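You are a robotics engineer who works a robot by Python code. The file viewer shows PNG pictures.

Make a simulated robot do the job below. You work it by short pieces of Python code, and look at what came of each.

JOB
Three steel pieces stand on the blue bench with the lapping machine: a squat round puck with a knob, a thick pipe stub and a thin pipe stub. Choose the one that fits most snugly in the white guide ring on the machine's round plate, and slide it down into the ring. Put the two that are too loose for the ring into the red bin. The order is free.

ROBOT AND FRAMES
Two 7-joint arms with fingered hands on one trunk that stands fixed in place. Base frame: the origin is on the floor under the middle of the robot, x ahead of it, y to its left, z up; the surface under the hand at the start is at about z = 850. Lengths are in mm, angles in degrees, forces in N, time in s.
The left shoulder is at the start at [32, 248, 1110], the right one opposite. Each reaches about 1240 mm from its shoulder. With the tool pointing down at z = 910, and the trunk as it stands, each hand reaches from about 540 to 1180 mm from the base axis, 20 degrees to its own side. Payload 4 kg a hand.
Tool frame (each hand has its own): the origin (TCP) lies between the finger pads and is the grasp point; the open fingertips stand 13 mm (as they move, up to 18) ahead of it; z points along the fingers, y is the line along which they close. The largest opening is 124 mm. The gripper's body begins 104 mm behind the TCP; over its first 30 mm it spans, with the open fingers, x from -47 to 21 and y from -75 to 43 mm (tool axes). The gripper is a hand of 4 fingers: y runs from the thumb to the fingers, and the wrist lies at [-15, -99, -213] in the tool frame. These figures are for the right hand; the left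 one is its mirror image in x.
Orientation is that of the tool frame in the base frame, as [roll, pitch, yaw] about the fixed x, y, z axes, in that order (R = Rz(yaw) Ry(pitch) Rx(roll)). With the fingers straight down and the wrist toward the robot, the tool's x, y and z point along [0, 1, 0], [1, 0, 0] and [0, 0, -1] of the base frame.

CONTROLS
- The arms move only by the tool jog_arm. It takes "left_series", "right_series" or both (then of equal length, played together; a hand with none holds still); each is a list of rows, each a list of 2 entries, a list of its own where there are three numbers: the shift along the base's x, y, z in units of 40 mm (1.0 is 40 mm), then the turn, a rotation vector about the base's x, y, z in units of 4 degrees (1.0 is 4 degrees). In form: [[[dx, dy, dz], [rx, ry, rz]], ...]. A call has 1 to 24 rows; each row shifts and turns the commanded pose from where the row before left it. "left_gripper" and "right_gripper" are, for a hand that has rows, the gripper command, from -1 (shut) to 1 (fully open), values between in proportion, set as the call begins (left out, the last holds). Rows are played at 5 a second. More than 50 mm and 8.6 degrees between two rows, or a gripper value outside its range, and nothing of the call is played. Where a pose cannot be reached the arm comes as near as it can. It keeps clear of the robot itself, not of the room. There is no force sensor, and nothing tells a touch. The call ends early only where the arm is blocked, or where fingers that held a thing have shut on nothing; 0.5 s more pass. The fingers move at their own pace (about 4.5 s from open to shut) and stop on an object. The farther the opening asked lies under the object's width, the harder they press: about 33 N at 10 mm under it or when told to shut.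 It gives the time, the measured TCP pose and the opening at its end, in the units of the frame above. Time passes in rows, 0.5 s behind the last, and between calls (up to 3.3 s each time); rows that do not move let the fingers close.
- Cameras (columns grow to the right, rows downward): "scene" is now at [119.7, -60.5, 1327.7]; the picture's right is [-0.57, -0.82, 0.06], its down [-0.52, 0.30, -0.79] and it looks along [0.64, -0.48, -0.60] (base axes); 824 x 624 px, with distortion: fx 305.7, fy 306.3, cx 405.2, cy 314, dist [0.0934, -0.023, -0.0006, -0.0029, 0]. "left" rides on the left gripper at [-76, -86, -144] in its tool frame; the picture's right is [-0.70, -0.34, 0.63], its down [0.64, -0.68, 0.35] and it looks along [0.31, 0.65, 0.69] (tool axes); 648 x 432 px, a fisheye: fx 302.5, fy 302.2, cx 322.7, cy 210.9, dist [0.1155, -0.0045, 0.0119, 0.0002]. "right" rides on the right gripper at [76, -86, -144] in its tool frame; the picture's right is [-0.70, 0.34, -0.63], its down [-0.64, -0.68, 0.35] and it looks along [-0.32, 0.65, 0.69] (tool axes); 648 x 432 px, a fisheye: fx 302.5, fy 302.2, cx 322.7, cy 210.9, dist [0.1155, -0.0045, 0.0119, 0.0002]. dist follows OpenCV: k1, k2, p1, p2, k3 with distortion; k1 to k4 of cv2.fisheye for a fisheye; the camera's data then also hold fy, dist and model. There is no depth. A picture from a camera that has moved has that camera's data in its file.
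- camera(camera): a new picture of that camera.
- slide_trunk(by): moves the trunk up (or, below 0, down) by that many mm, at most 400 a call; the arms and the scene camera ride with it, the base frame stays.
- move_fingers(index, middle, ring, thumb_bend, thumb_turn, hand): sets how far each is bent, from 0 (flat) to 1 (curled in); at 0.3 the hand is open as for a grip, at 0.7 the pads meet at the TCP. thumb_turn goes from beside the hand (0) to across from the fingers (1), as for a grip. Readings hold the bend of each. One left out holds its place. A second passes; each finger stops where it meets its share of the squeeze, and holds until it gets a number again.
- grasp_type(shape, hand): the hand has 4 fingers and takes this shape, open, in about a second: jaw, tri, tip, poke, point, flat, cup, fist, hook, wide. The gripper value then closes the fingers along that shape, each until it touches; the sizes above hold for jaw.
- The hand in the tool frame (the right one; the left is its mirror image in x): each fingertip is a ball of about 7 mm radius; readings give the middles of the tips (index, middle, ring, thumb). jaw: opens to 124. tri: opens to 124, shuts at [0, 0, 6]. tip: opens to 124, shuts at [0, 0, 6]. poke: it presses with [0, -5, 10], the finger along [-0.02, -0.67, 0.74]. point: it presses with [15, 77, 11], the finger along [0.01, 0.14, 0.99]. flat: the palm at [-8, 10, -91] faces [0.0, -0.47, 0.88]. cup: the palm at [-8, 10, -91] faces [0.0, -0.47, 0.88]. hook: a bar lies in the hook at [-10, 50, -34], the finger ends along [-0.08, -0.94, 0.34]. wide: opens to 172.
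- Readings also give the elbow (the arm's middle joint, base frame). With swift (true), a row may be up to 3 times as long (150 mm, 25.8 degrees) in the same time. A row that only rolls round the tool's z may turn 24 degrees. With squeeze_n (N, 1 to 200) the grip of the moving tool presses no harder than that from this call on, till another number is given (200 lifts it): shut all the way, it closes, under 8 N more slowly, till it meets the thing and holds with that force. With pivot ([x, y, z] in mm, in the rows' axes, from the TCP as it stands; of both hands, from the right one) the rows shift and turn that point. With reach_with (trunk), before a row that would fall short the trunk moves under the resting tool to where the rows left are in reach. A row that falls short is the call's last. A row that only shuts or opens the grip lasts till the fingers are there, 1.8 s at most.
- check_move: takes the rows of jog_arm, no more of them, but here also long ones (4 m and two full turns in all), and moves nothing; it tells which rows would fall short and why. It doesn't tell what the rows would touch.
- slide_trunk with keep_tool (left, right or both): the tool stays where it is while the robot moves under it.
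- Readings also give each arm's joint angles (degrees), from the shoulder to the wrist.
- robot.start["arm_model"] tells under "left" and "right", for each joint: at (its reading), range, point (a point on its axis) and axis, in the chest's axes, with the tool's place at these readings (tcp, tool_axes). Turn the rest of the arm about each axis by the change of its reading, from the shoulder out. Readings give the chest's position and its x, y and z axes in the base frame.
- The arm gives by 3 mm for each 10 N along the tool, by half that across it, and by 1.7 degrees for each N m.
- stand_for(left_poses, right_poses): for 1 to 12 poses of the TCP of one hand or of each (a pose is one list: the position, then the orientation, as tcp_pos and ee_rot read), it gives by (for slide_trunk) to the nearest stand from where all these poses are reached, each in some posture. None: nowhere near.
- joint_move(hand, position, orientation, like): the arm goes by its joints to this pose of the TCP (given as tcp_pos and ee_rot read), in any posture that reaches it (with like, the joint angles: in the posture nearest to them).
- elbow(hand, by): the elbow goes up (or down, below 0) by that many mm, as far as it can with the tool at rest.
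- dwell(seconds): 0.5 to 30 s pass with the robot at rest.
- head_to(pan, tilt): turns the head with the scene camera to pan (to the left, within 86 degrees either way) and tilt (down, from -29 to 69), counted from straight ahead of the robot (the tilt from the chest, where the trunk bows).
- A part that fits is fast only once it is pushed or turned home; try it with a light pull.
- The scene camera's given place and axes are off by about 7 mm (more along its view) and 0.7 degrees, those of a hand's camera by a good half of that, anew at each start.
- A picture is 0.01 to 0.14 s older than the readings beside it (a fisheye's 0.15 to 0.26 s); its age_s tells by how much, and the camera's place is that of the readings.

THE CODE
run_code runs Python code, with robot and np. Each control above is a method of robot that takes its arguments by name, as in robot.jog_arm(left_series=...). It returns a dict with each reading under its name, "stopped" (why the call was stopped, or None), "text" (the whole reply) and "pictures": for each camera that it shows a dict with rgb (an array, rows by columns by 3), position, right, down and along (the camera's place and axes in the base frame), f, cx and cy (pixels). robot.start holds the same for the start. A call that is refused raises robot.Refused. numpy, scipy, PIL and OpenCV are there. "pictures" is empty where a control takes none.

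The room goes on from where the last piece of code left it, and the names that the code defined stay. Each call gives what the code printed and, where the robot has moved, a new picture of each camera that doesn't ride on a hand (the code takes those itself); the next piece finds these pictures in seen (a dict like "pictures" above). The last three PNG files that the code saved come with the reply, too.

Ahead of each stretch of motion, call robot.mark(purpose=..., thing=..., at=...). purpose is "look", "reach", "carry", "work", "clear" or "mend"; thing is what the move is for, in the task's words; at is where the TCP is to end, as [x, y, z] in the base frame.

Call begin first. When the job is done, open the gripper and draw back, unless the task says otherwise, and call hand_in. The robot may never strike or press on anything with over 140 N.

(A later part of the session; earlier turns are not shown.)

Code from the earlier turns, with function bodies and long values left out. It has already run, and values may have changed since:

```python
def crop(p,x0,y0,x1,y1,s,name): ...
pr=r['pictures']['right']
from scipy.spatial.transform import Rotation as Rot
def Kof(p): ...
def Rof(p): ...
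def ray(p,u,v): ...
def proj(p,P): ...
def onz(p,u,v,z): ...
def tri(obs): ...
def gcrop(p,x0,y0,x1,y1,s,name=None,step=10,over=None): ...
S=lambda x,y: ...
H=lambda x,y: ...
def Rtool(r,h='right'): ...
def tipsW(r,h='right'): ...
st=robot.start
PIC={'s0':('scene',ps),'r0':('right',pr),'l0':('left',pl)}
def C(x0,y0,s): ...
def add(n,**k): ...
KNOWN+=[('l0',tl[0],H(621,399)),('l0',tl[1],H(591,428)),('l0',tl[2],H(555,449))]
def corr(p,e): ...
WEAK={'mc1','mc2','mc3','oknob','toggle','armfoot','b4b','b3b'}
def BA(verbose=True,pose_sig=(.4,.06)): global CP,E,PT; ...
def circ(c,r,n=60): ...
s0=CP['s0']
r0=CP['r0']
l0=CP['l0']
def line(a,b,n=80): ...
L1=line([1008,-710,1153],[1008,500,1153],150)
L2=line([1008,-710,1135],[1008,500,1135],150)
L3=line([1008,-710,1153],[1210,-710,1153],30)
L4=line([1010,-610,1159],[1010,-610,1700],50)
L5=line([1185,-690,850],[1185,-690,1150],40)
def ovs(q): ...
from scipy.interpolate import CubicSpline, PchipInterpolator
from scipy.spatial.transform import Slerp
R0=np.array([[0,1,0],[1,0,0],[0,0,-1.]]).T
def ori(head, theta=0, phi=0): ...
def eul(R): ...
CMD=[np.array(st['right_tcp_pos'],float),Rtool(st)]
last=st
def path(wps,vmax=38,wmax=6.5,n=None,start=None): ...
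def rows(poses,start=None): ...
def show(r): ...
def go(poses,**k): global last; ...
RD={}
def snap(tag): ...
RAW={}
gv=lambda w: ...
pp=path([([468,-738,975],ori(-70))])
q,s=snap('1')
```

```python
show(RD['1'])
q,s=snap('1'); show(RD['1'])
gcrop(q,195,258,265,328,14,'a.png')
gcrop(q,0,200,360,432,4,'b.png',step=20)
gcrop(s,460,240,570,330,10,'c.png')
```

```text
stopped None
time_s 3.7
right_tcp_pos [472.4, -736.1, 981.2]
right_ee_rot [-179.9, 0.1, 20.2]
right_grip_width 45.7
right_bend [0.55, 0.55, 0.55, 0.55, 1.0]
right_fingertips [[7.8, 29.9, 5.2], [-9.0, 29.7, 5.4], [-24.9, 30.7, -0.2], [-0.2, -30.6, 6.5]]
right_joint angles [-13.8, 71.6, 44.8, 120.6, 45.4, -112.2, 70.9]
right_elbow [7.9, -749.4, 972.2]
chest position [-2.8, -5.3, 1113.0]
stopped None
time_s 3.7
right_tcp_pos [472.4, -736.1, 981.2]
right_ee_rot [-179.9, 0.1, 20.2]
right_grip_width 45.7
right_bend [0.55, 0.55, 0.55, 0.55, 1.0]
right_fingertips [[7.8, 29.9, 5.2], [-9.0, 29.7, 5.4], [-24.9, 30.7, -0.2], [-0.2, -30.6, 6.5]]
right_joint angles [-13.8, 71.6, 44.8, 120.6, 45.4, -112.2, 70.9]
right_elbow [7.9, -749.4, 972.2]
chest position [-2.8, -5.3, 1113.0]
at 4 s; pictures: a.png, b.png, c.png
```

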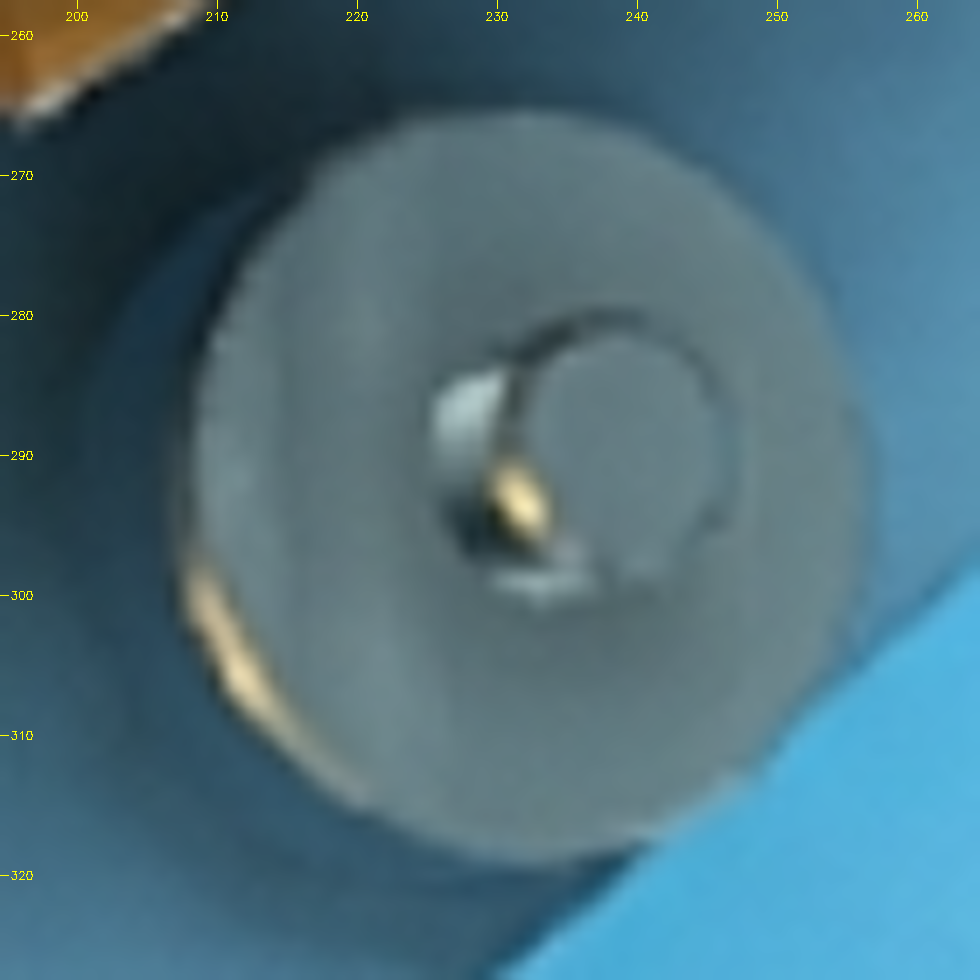

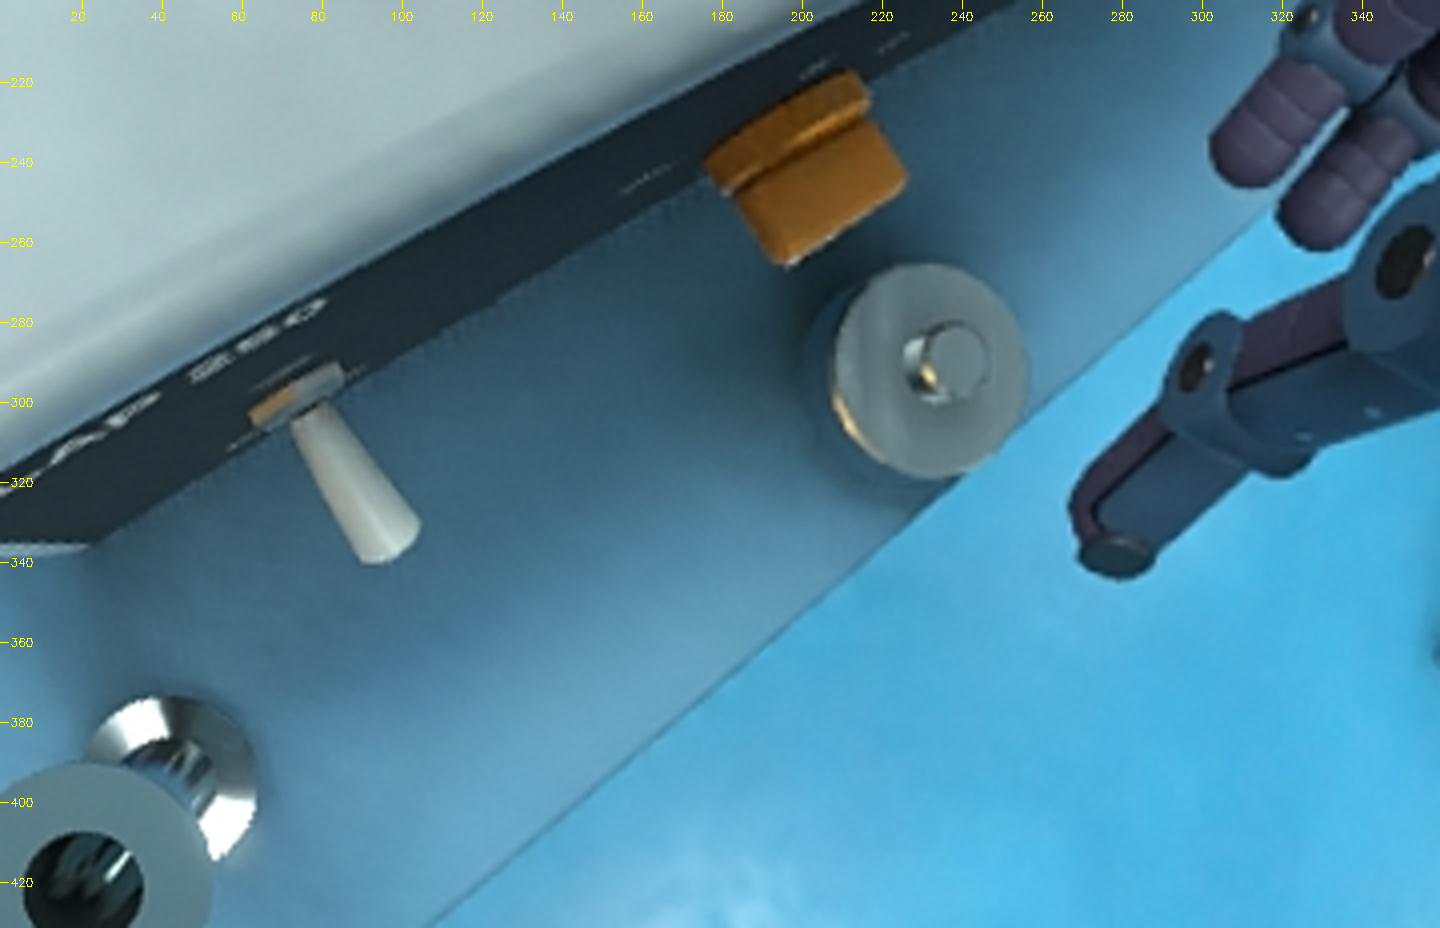

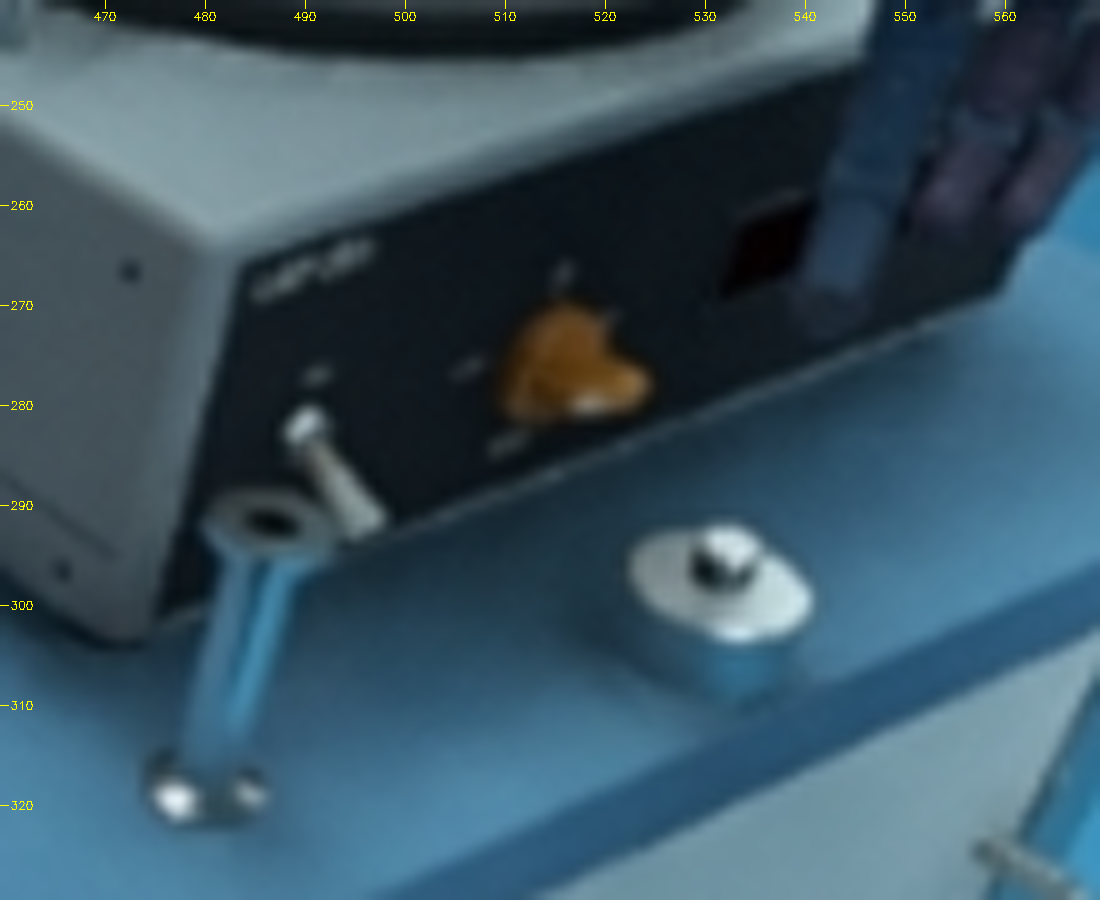

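```python
PIC['r1']=RAW['r1'];PIC['s1']=RAW['s1']
a1=C(195,258,14); b1=C(0,200,4); c1=C(460,240,10)
add('puck',r1=a1(532,486),s1=c1(720,584),s0=(531.2,298.6))
add('knob',r1=a1(622,446),s1=c1(728,543),s0=(532.4,294.5))
add('thin',r1=b1(84,890),s1=c1(270,522))
add('thinb',r1=b1(171,785),s1=c1(207,785),r0=(186.3,325.6)); WEAK.add('thinb')
add('toggle',r1=b1(392,537),s1=c1(366,521))
add('oknob',r1=b1(785,262),s1=c1(588,404))
add('mscr1',s1=c1(130,271)); add('mscr2',s1=c1(62,570))
add('mc2',r1=H(785,222))
t1=tipsW(RD['1'])
KNOWN+=[('r1',t1[0],b1(1250,147)),('r1',t1[1],b1(1317,211))]
BA(pose_sig=(.7,.08))
print(RAW['r1'][1]['position'], np.array(RD['1']['right_tcp_pos'])+Rtool(RD['1'])@[76,-86,-144])
print(pr['position'], np.array(st['right_tcp_pos'])+Rtool(st)@[76,-86,-144])
pk=PT['puck'];kn=PT['knob']
def ovs(q): return [(proj(q,circ(pk,23)),(255,0,0)),(proj(q,circ([pk[0],pk[1],850],24)),(255,255,0)),(proj(q,circ([pk[0],pk[1],kn[2]],6.5,20)),(255,0,255)),(proj(q,circ(pk,8,20)),(0,255,0))]
gcrop(CP['r1'],195,258,265,328,14,'a.png',over=ovs(CP['r1']))
gcrop(CP['s1'],510,282,555,318,20,'b.png',over=ovs(CP['s1']))
```

```text
s0 rms 0.44 [('mc2', [0.2, -0.9]), ('oknob', [-2.7, -0.4])]
  known [[0.1, 1.2], [1.6, -0.4], [-0.7, 0.0]]
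r0 rms 0.51 [('oknob', [-3.2, 1.7])]
  known [[0.1, 0.4], [0.1, 0.0], [1.1, -0.4]]
l0 rms 0.19 []
  known [[-0.0, -1.1], [1.9, -0.3], [-0.3, 0.4]]
r1 rms 0.29 []
  known [[-1.2, 0.3], [-0.5, -0.1]]
s1 rms 0.47 [('oknob', [-1.2, -1.2])]
scene [1.34 3.88 6.26 0.5  0.36 0.27] [1.86 2.1  1.55 0.22 0.13 0.15]
right [-1.05 -1.18  2.05 -0.01  0.08 -0.11] [0.92 0.78 1.14 0.13 0.17 0.13]
left [ 1.23 -1.27 -2.46 -0.12 -0.01 -0.19] [1.22 1.11 1.99 0.18 0.18 0.14]
b1 [1159.1 -279.7  910.7] [4.8 1.4 4. ]
b2 [1203.3 -375.9  911.3] [5.4 1.7 4.2]
b3 [1061.  -441.2  910.7] [3.8 1.7 3.7]
b4 [1015.5 -344.9  909.4] [3.4 1.3 3.4]
b4b [1016.  -342.4  852.5] [6.2 2.6 6.7]
b3b [1059.4 -439.5  850.7] [7.1 3.4 7.1]
thick [ 479.6 -380.5  930.5] [1.  0.9 1.8]
thin [ 500.1 -578.3  930.8] [0.7 0.8 1.5]
ring [ 667.5 -717.8 1025.2] [1.9 2.2 2.6]
oring [ 708.9 -393.8  852.7] [1.9 1.1 2.9]
gauge [ 588.7 -283.7  951.1] [1.3 0.9 1.9]
pc1 [ 582.4 -212.5  861.2] [1.5 1.  2.4]
ps1 [ 601.6 -198.5  863.9] [1.6 1.  2.4]
pc2 [ 820.6 -213.3  861.8] [2.2 1.1 3.3]
ps2 [ 802.1 -199.3  863.3] [2.1 1.1 3.2]
port [742.1 -24.5 911.2] [1.9 1.5 2.9]
bottle [ 829.3 -464.1 1020.2] [2.1 1.2 2.4]
spl1 [ 911.2 -262.8  851.2] [2.7 1.1 3.3]
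spl2 [ 931.4 -257.9  851.7] [2.8 1.2 3.3]
mscr1 [ 562.1 -583.1  965.4] [1.  1.1 1.9]
mscr2 [ 562.8 -583.8  877.3] [1.1 1.3 2.3]
mscr3 [ 939.3 -584.3  964.3] [3.2 2.7 3.4]
mc1 [ 542.9 -589.3  982.9] [2.9 3.1 5.3]
mc2 [ 543.8 -962.1  982.2] [2.1 8.1 4.4]
mc3 [ 957.3 -589.1  980.3] [5.  4.  4.9]
armfoot [ 638.8 -609.6  987.2] [4.5 3.8 6. ]
toggle [ 513.9 -634.1  905.3] [1.  1.2 3.4]
oknob [ 515.7 -709.6  918.6] [1.2 2.2 4.3]
puck [ 478.1 -741.6  869.6] [0.7 1.4 2.3]
knob [ 478.6 -742.2  882.4] [0.7 1.4 2.2]
thinb [ 500.1 -578.7  852.1] [1.2 1.3 3.9]
[ 512.7 -629.3 1125.7] [ 514.35265847 -629.29609554 1125.21701441]
[ 403.4 -466.8 1395. ] [ 403.31894392 -467.04977512 1394.34987891]
at 4 s; pictures: a.png, b.png
```

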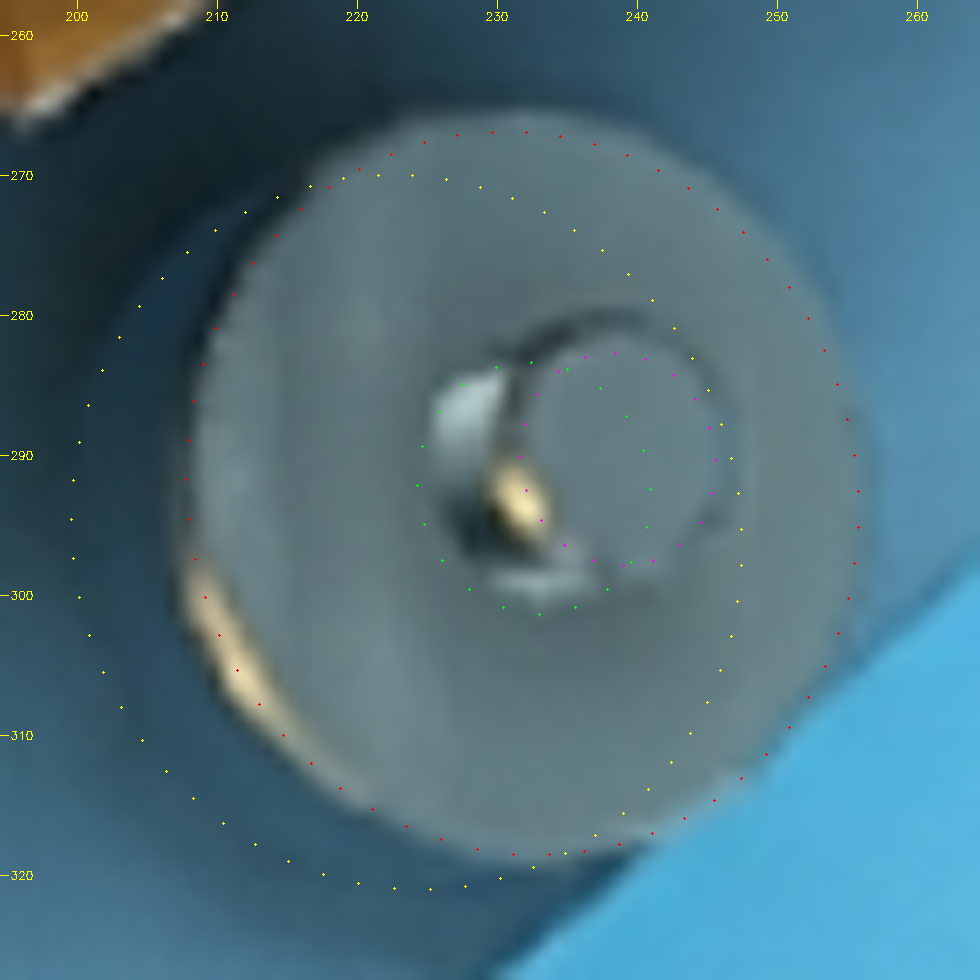

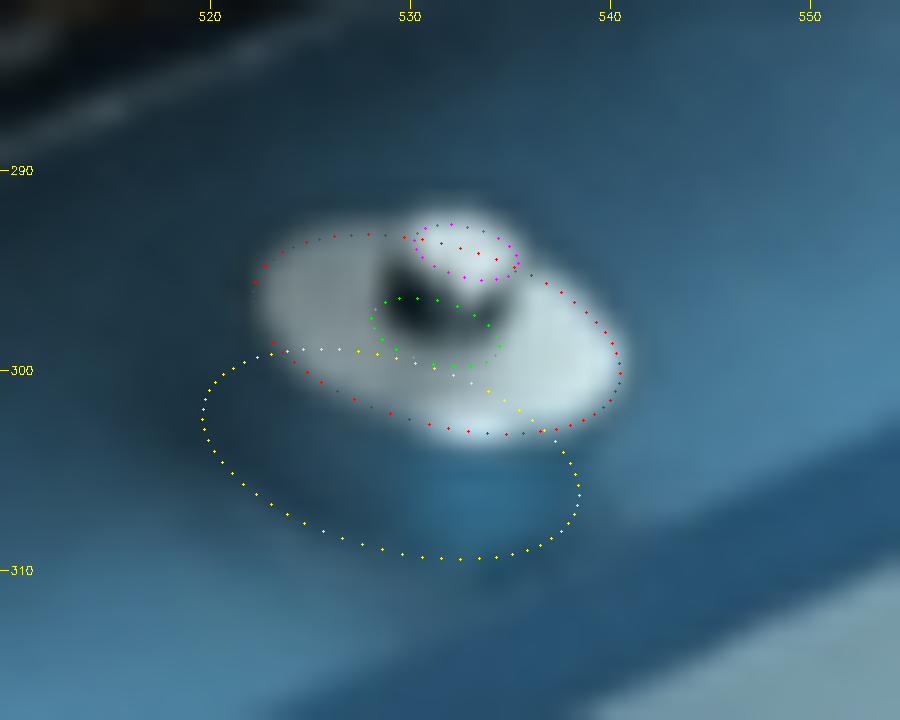

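```python
robot.mark(purpose='reach',thing='squat round puck with a knob',at=[478,-742,885])
r=go(path([([477,-742.3,925],ori(-70)),([477.3,-742.5,884.5],ori(-70))],vmax=24))
q,s=snap('2')
def camtcp(tag): return RAW['r'+tag][1]['position']-Rtool(RD[tag])@[76,-86,-144]
print(camtcp('2'))
t=tipsW(RD['2']);print(t)
gcrop(q,255,200,385,350,7,'a.png',over=ovs(q)+[(proj(q,t),(0,255,255))])
gcrop(s,490,255,570,325,13,'b.png',over=ovs(s)+[(proj(s,t),(0,255,255))])
crop(q,0,0,648,432,2,'c.png')
```

```text
stopped None
time_s 5.5
right_tcp_pos [476.9, -740.5, 886.8]
right_ee_rot [-179.9, 0.1, 20.2]
right_grip_width 45.7
right_bend [0.55, 0.55, 0.55, 0.55, 1.0]
right_fingertips [[7.8, 29.9, 5.2], [-9.0, 29.7, 5.4], [-24.9, 30.7, -0.2], [-0.2, -30.6, 6.5]]
right_joint angles [-17.4, 66.9, 39.5, 120.6, 39.3, -105.1, 72.8]
right_elbow [-17.0, -733.0, 932.9]
chest position [-3.0, -5.2, 1113.3]
cmd [ 477.3 -742.5  884.5] [180.   0.  20.]
[ 476.24734153 -740.60390446  887.08298559]
[[ 494.53289807 -765.86222457  881.53421704]
 [ 478.69673222 -771.47531989  881.36388823]
 [ 464.13255825 -777.90984333  886.98987657]
 [ 466.13171624 -711.84445501  880.35377583]]
at 6 s; pictures: scene, a.png, b.png, c.png
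```

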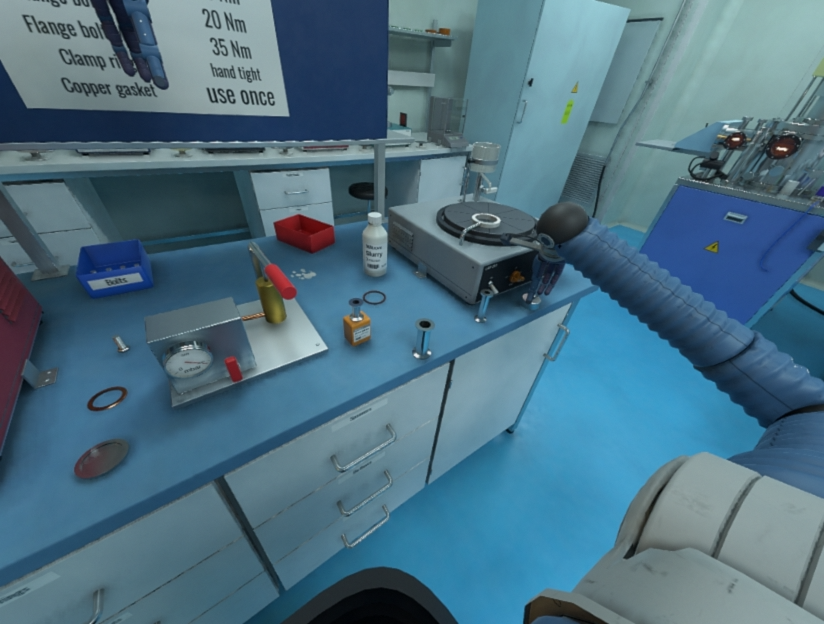

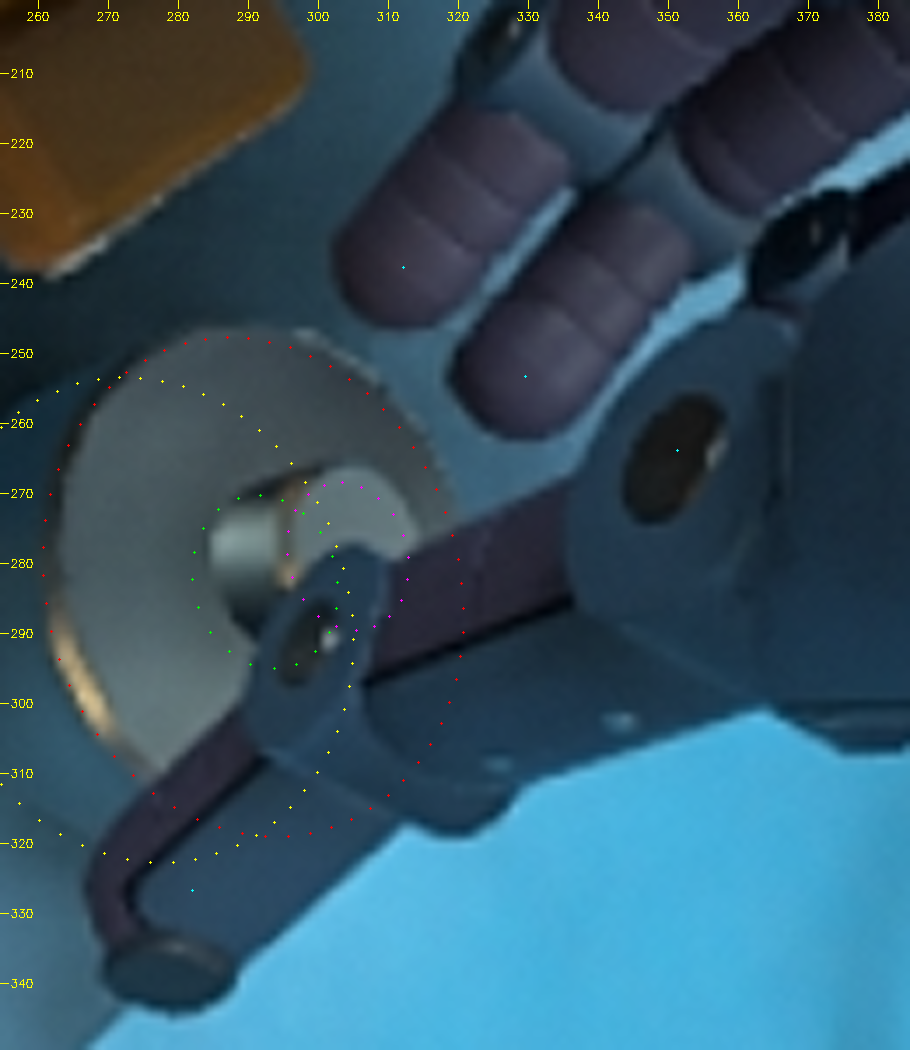

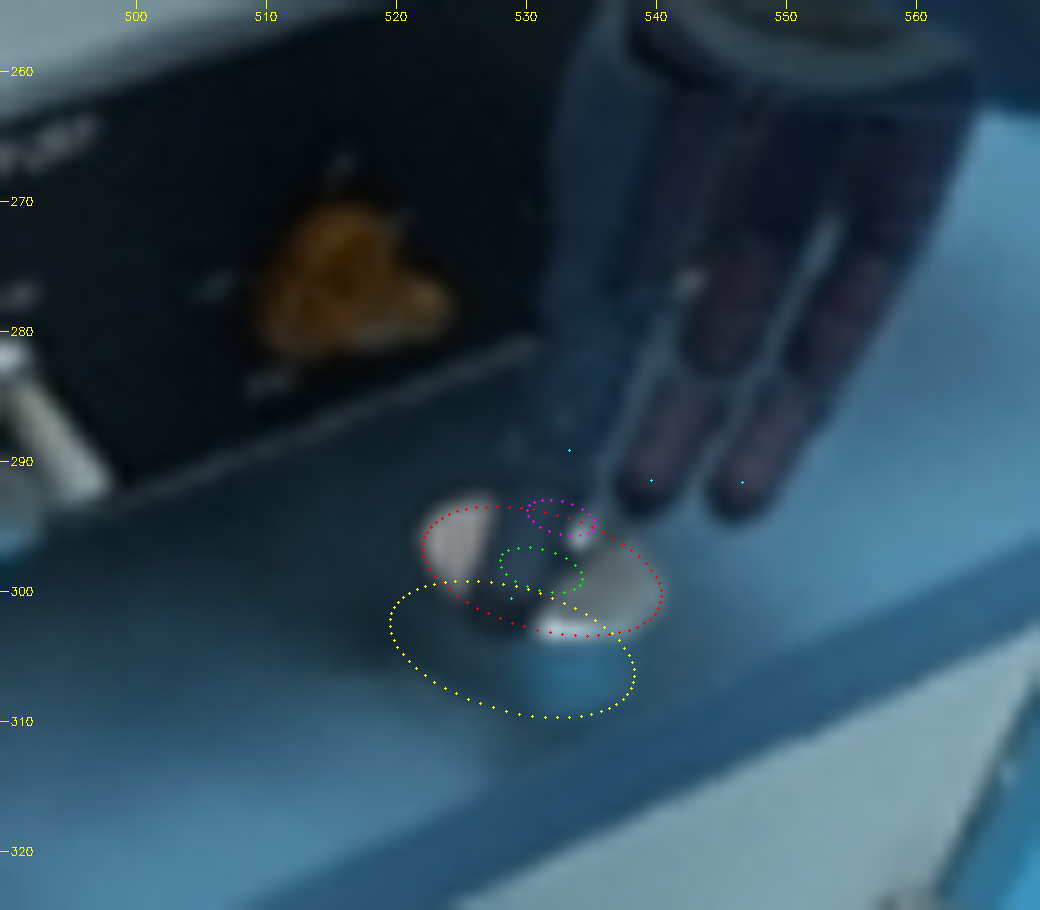

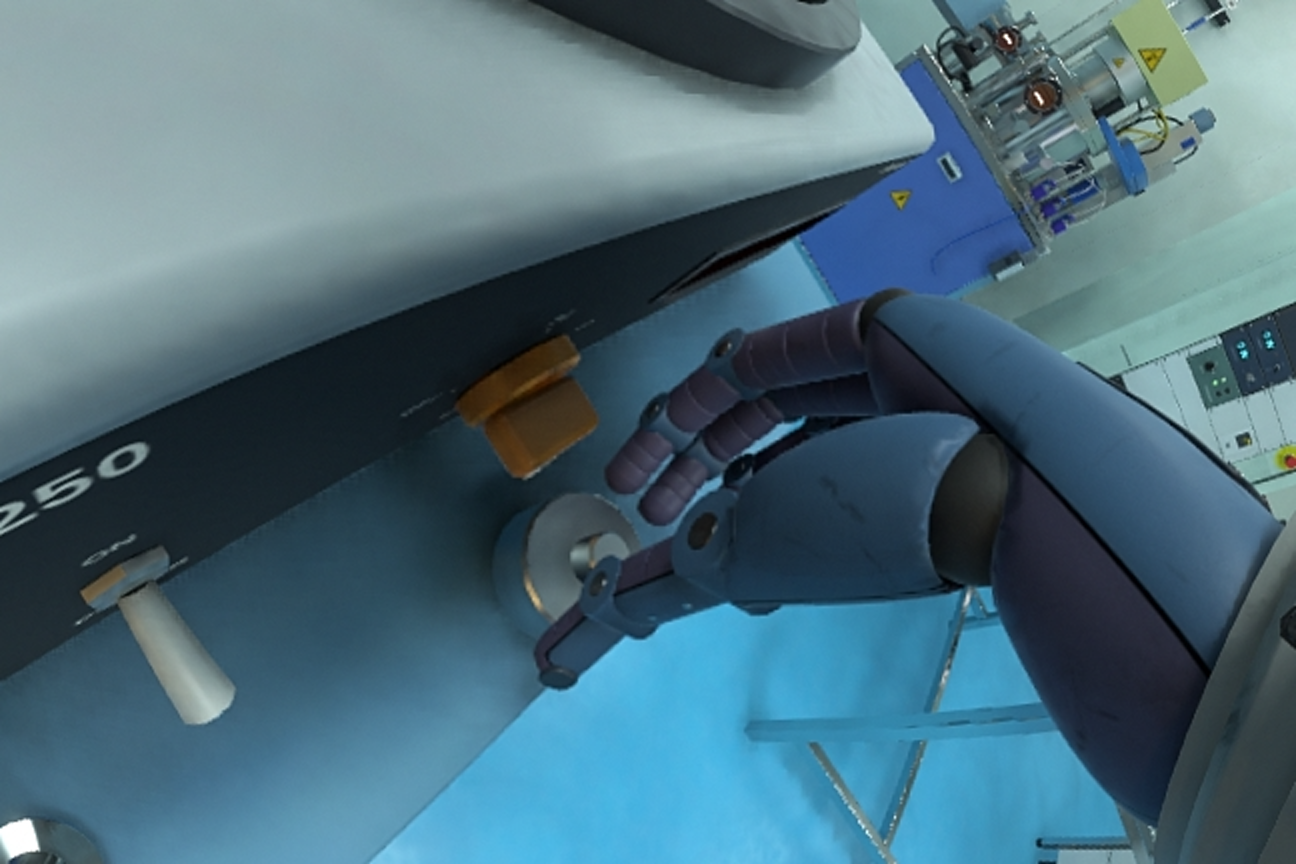

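```python
tg=CMD[0]+[2,-1.3,-2.7]
r=go([(tg,ori(-70))]*8,right_gripper=-1,squeeze_n=25)
q,s=snap('3'); show(RD['3'])
t=tipsW(RD['3']);print(t,camtcp('3'))
gcrop(q,245,210,375,340,7,'a.png',over=ovs(q)+[(proj(q,t),(0,255,255))])
gcrop(s,490,255,570,325,13,'b.png',over=ovs(s)+[(proj(s,t),(0,255,255))])
```

```text
stopped None
time_s 7.3
right_tcp_pos [478.9, -741.3, 884.7]
right_ee_rot [-179.9, 0.2, 20.2]
right_grip_width 29.1
right_bend [0.59, 0.67, 0.67, 0.58, 1.0]
right_fingertips [[7.8, 23.8, 4.3], [-9.1, 12.0, 5.3], [-24.9, 13.0, 0.5], [-1.0, -24.9, 7.4]]
right_joint angles [-17.2, 67.0, 39.0, 120.2, 39.2, -104.7, 72.9]
right_elbow [-14.0, -736.8, 930.6]
chest position [-3.2, -5.0, 1113.3]
cmd [ 479.3 -743.8  881.8] [180.   0.  20.]
stopped None
time_s 7.3
right_tcp_pos [478.9, -741.3, 884.7]
right_ee_rot [-179.9, 0.2, 20.2]
right_grip_width 29.1
right_bend [0.59, 0.67, 0.67, 0.58, 1.0]
right_fingertips [[7.8, 23.8, 4.3], [-9.1, 12.0, 5.3], [-24.9, 13.0, 0.5], [-1.0, -24.9, 7.4]]
right_joint angles [-17.2, 67.0, 39.0, 120.2, 39.2, -104.7, 72.9]
right_elbow [-14.0, -736.8, 930.6]
chest position [-3.2, -5.0, 1113.3]
[[ 494.42147152 -760.94097999  880.3312671 ]
 [ 474.48271238 -755.70182571  879.41086148]
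 [ 460.01852222 -762.0980745   884.2642319 ]
 [ 469.33504132 -718.27360132  877.34700542]] [ 478.11155375 -740.69065747  885.1162888 ]
at 7 s; pictures: scene, a.png, b.png
```

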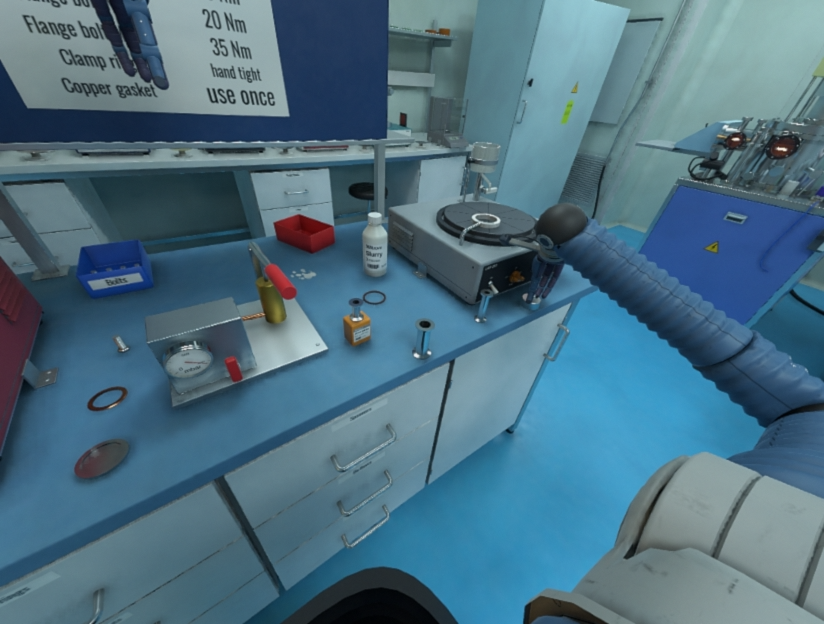

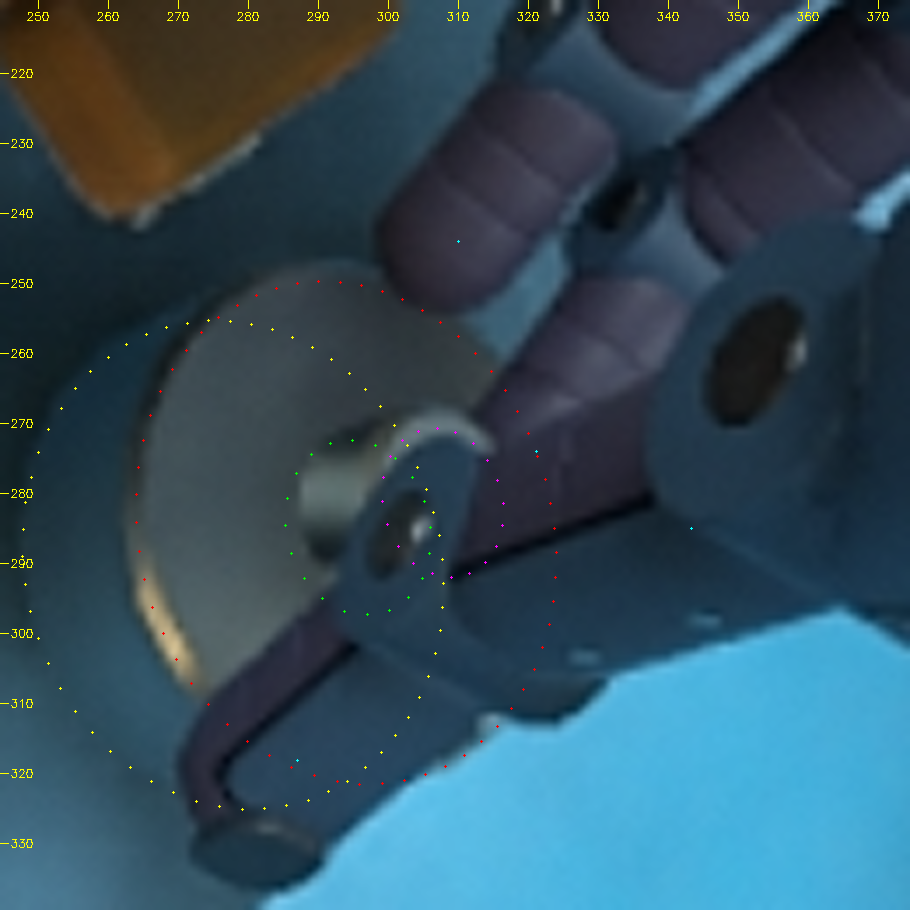

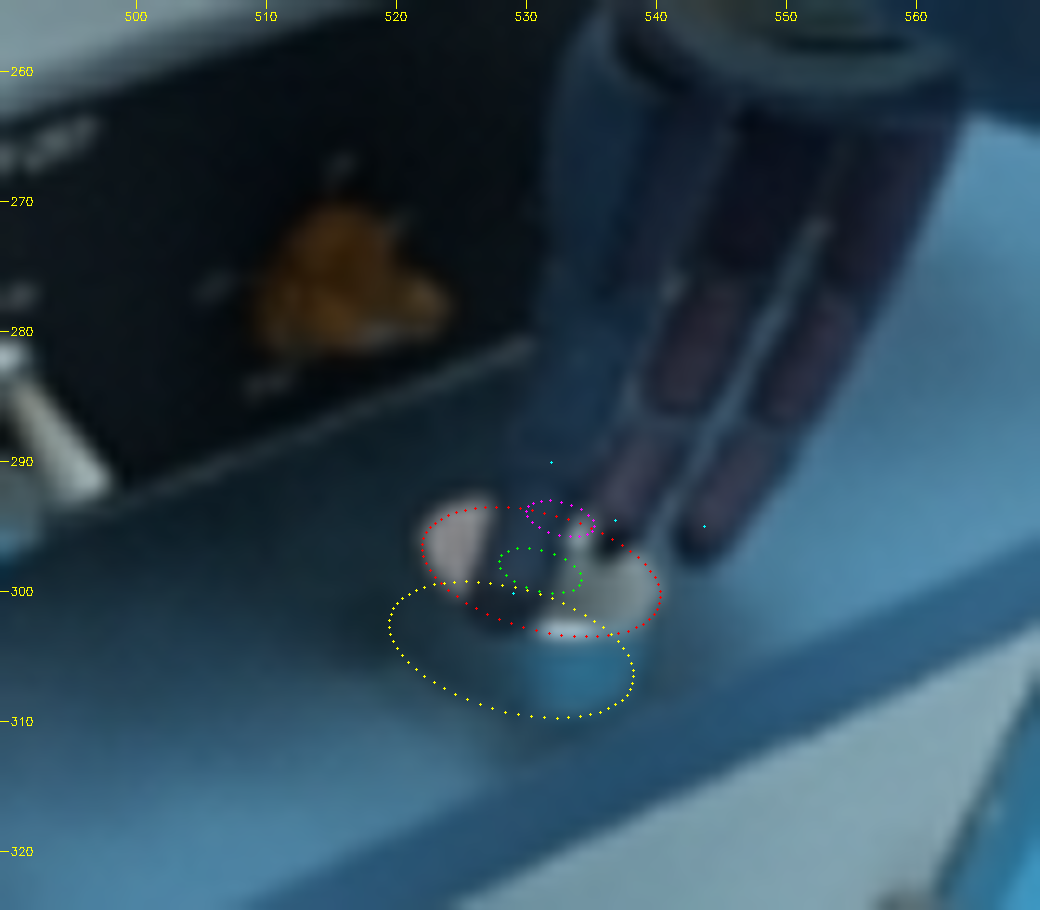

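```python
robot.mark(purpose='mend',thing='squat round puck with a knob',at=[479,-742,886])
b=CMD[0].copy(); O=ori(-70,-3)
r=go([(b,ori(-70))]*2+[(b+[0,0,3.0],O)],right_gripper=gv(37))
q,s=snap('4'); show(RD['4'])
t=tipsW(RD['4']);print(t,camtcp('4'))
gcrop(q,245,210,375,340,7,'a.png',over=ovs(q)+[(proj(q,t),(0,255,255))])
gcrop(s,490,255,570,325,13,'b.png',over=ovs(s)+[(proj(s,t),(0,255,255))])
```

```text
stopped None
time_s 8.8
right_tcp_pos [478.8, -741.6, 887.0]
right_ee_rot [-177.0, 0.0, 20.0]
right_grip_width 37.6
right_bend [0.58, 0.58, 0.58, 0.58, 1.0]
right_fingertips [[7.6, 25.9, 5.3], [-9.5, 26.5, 5.0], [-25.3, 26.5, 0.2], [-0.1, -27.6, 7.0]]
right_joint angles [-16.0, 67.4, 38.8, 118.8, 42.1, -105.7, 72.7]
right_elbow [-8.3, -735.9, 933.4]
chest position [-2.9, -5.4, 1113.2]
cmd [ 479.3 -743.8  884.8] [-177.    0.   20.]
stopped None
time_s 8.8
right_tcp_pos [478.8, -741.6, 887.0]
right_ee_rot [-177.0, 0.0, 20.0]
right_grip_width 37.6
right_bend [0.58, 0.58, 0.58, 0.58, 1.0]
right_fingertips [[7.6, 25.9, 5.3], [-9.5, 26.5, 5.0], [-25.3, 26.5, 0.2], [-0.1, -27.6, 7.0]]
right_joint angles [-16.0, 67.4, 38.8, 118.8, 42.1, -105.7, 72.7]
right_elbow [-8.3, -735.9, 933.4]
chest position [-2.9, -5.4, 1113.2]
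[[ 494.69297587 -763.04467888  880.3517622 ]
 [ 478.83453289 -769.47102013  880.61994949]
 [ 464.07330924 -775.11100101  885.41337125]
 [ 469.15391198 -715.38997142  881.45406565]] [ 480.07918967 -741.51446559  887.39645476]
at 9 s; pictures: scene, a.png, b.png
```

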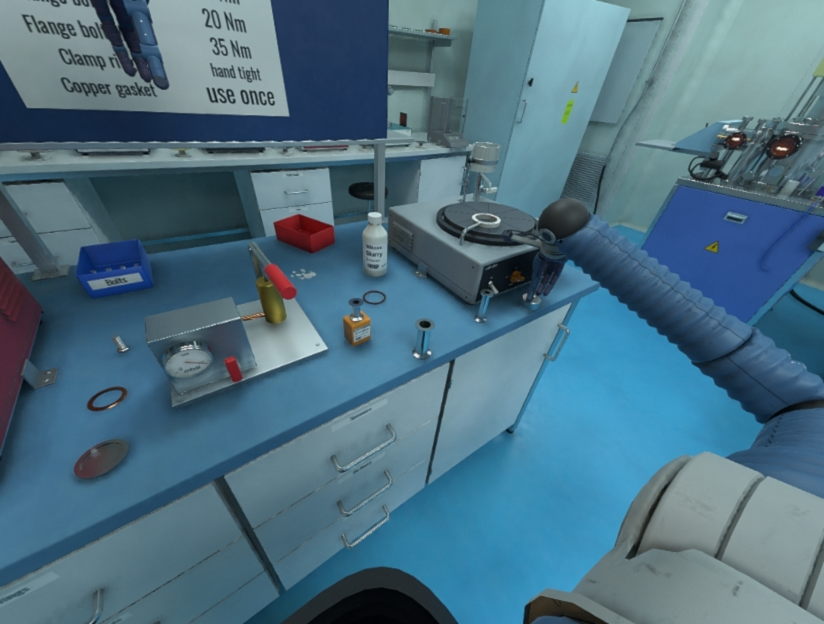

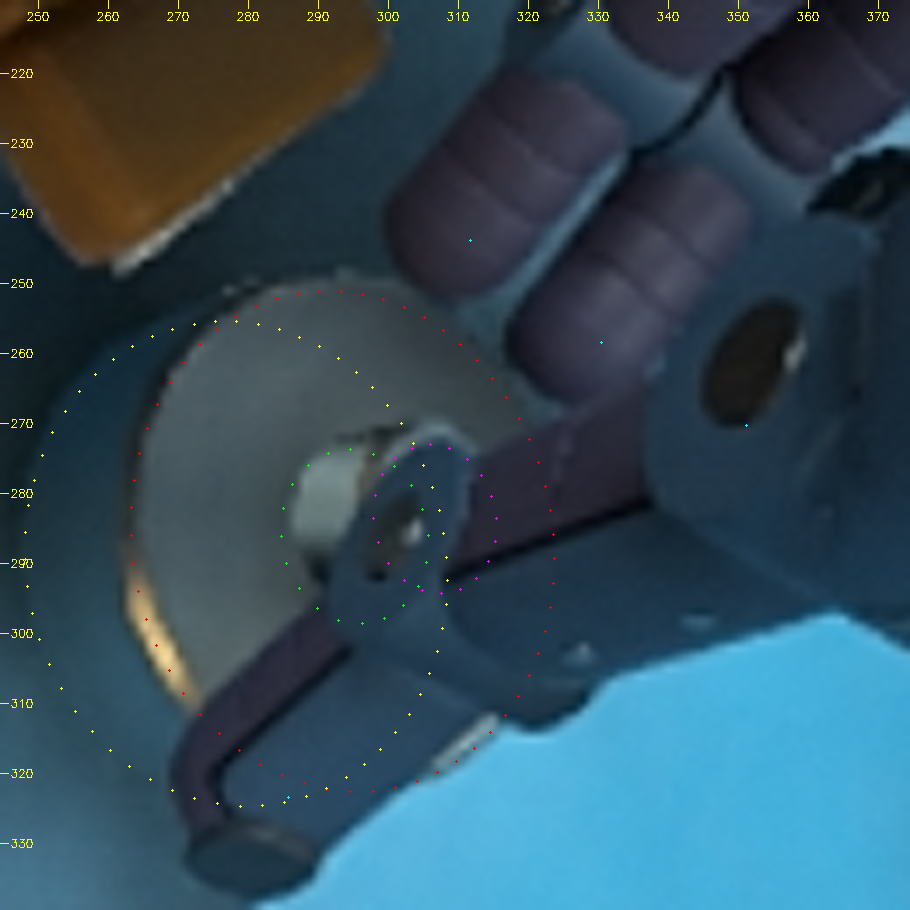

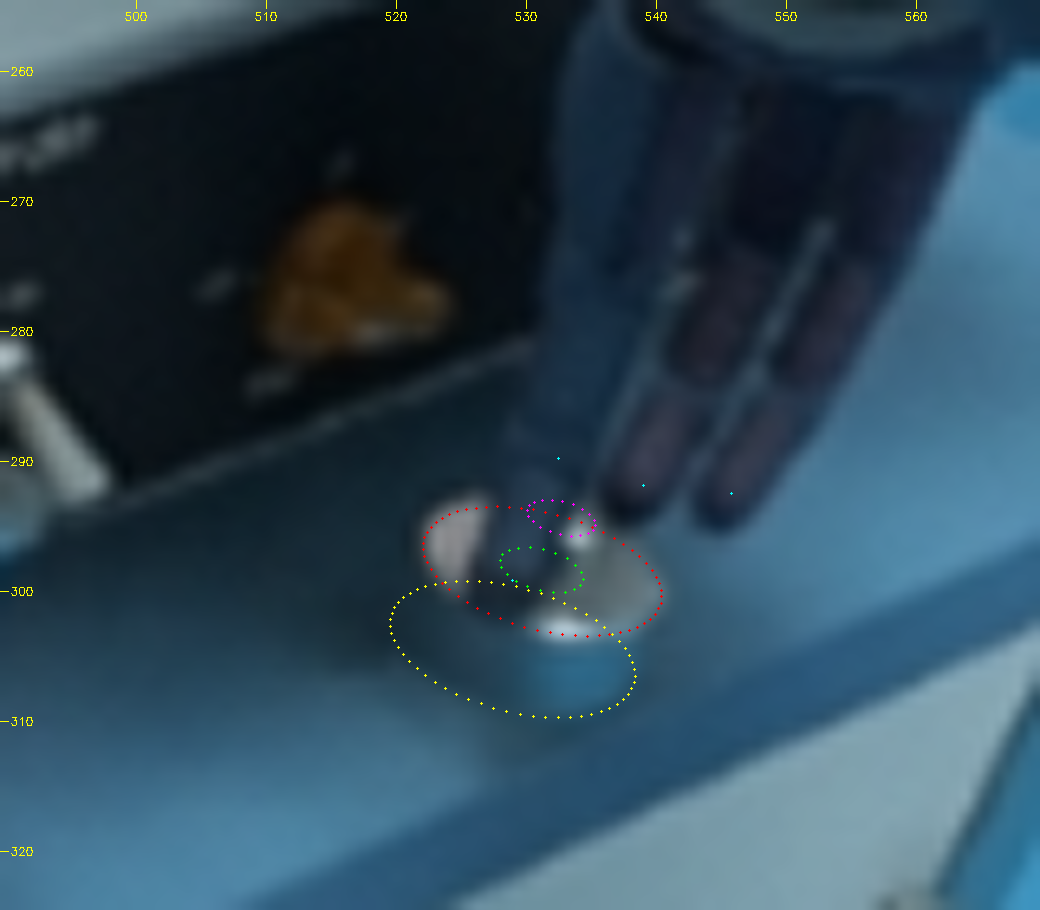

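```python
b=CMD[0].copy()
r=go([(b+[0,0,.7],O)]*3+[(b+[0,0,-.6],O)]*5,right_gripper=-1,squeeze_n=25)
q,s=snap('5'); show(RD['5'])
t=tipsW(RD['5']);print(t,camtcp('5'))
gcrop(q,245,210,375,340,7,'a.png',over=ovs(q)+[(proj(q,t),(0,255,255))])
gcrop(s,490,255,570,325,13,'b.png',over=ovs(s)+[(proj(s,t),(0,255,255))])
```

```text
stopped None
time_s 12.1
right_tcp_pos [479.2, -741.6, 886.3]
right_ee_rot [-177.0, 0.1, 20.0]
right_grip_width 6.0
right_bend [0.71, 0.65, 0.71, 0.68, 1.0]
right_fingertips [[7.4, 6.2, 2.3], [-9.4, 13.8, 4.9], [-25.0, 4.8, -0.3], [-1.7, -9.9, 5.9]]
right_joint angles [-16.0, 67.4, 38.8, 118.7, 42.2, -105.7, 72.6]
right_elbow [-10.0, -740.1, 932.8]
chest position [-3.0, -4.8, 1113.3]
cmd [ 479.3 -743.8  884.2] [-177.    0.   20.]
stopped None
time_s 12.1
right_tcp_pos [479.2, -741.6, 886.3]
right_ee_rot [-177.0, 0.1, 20.0]
right_grip_width 6.0
right_bend [0.71, 0.65, 0.71, 0.68, 1.0]
right_fingertips [[7.4, 6.2, 2.3], [-9.4, 13.8, 4.9], [-25.0, 4.8, -0.3], [-1.7, -9.9, 5.9]]
right_joint angles [-16.0, 67.4, 38.8, 118.7, 42.2, -105.7, 72.6]
right_elbow [-10.0, -740.1, 932.8]
chest position [-3.0, -4.8, 1113.3]
[[ 488.22586453 -744.77561602  883.6657577 ]
 [ 474.98339275 -757.52734228  880.70089372]
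 [ 457.35261639 -754.66955866  886.39200941]
 [ 474.10674284 -732.60427331  880.92918695]] [ 480.93606992 -741.10295394  888.92932559]
at 12 s; pictures: scene, a.png, b.png
```

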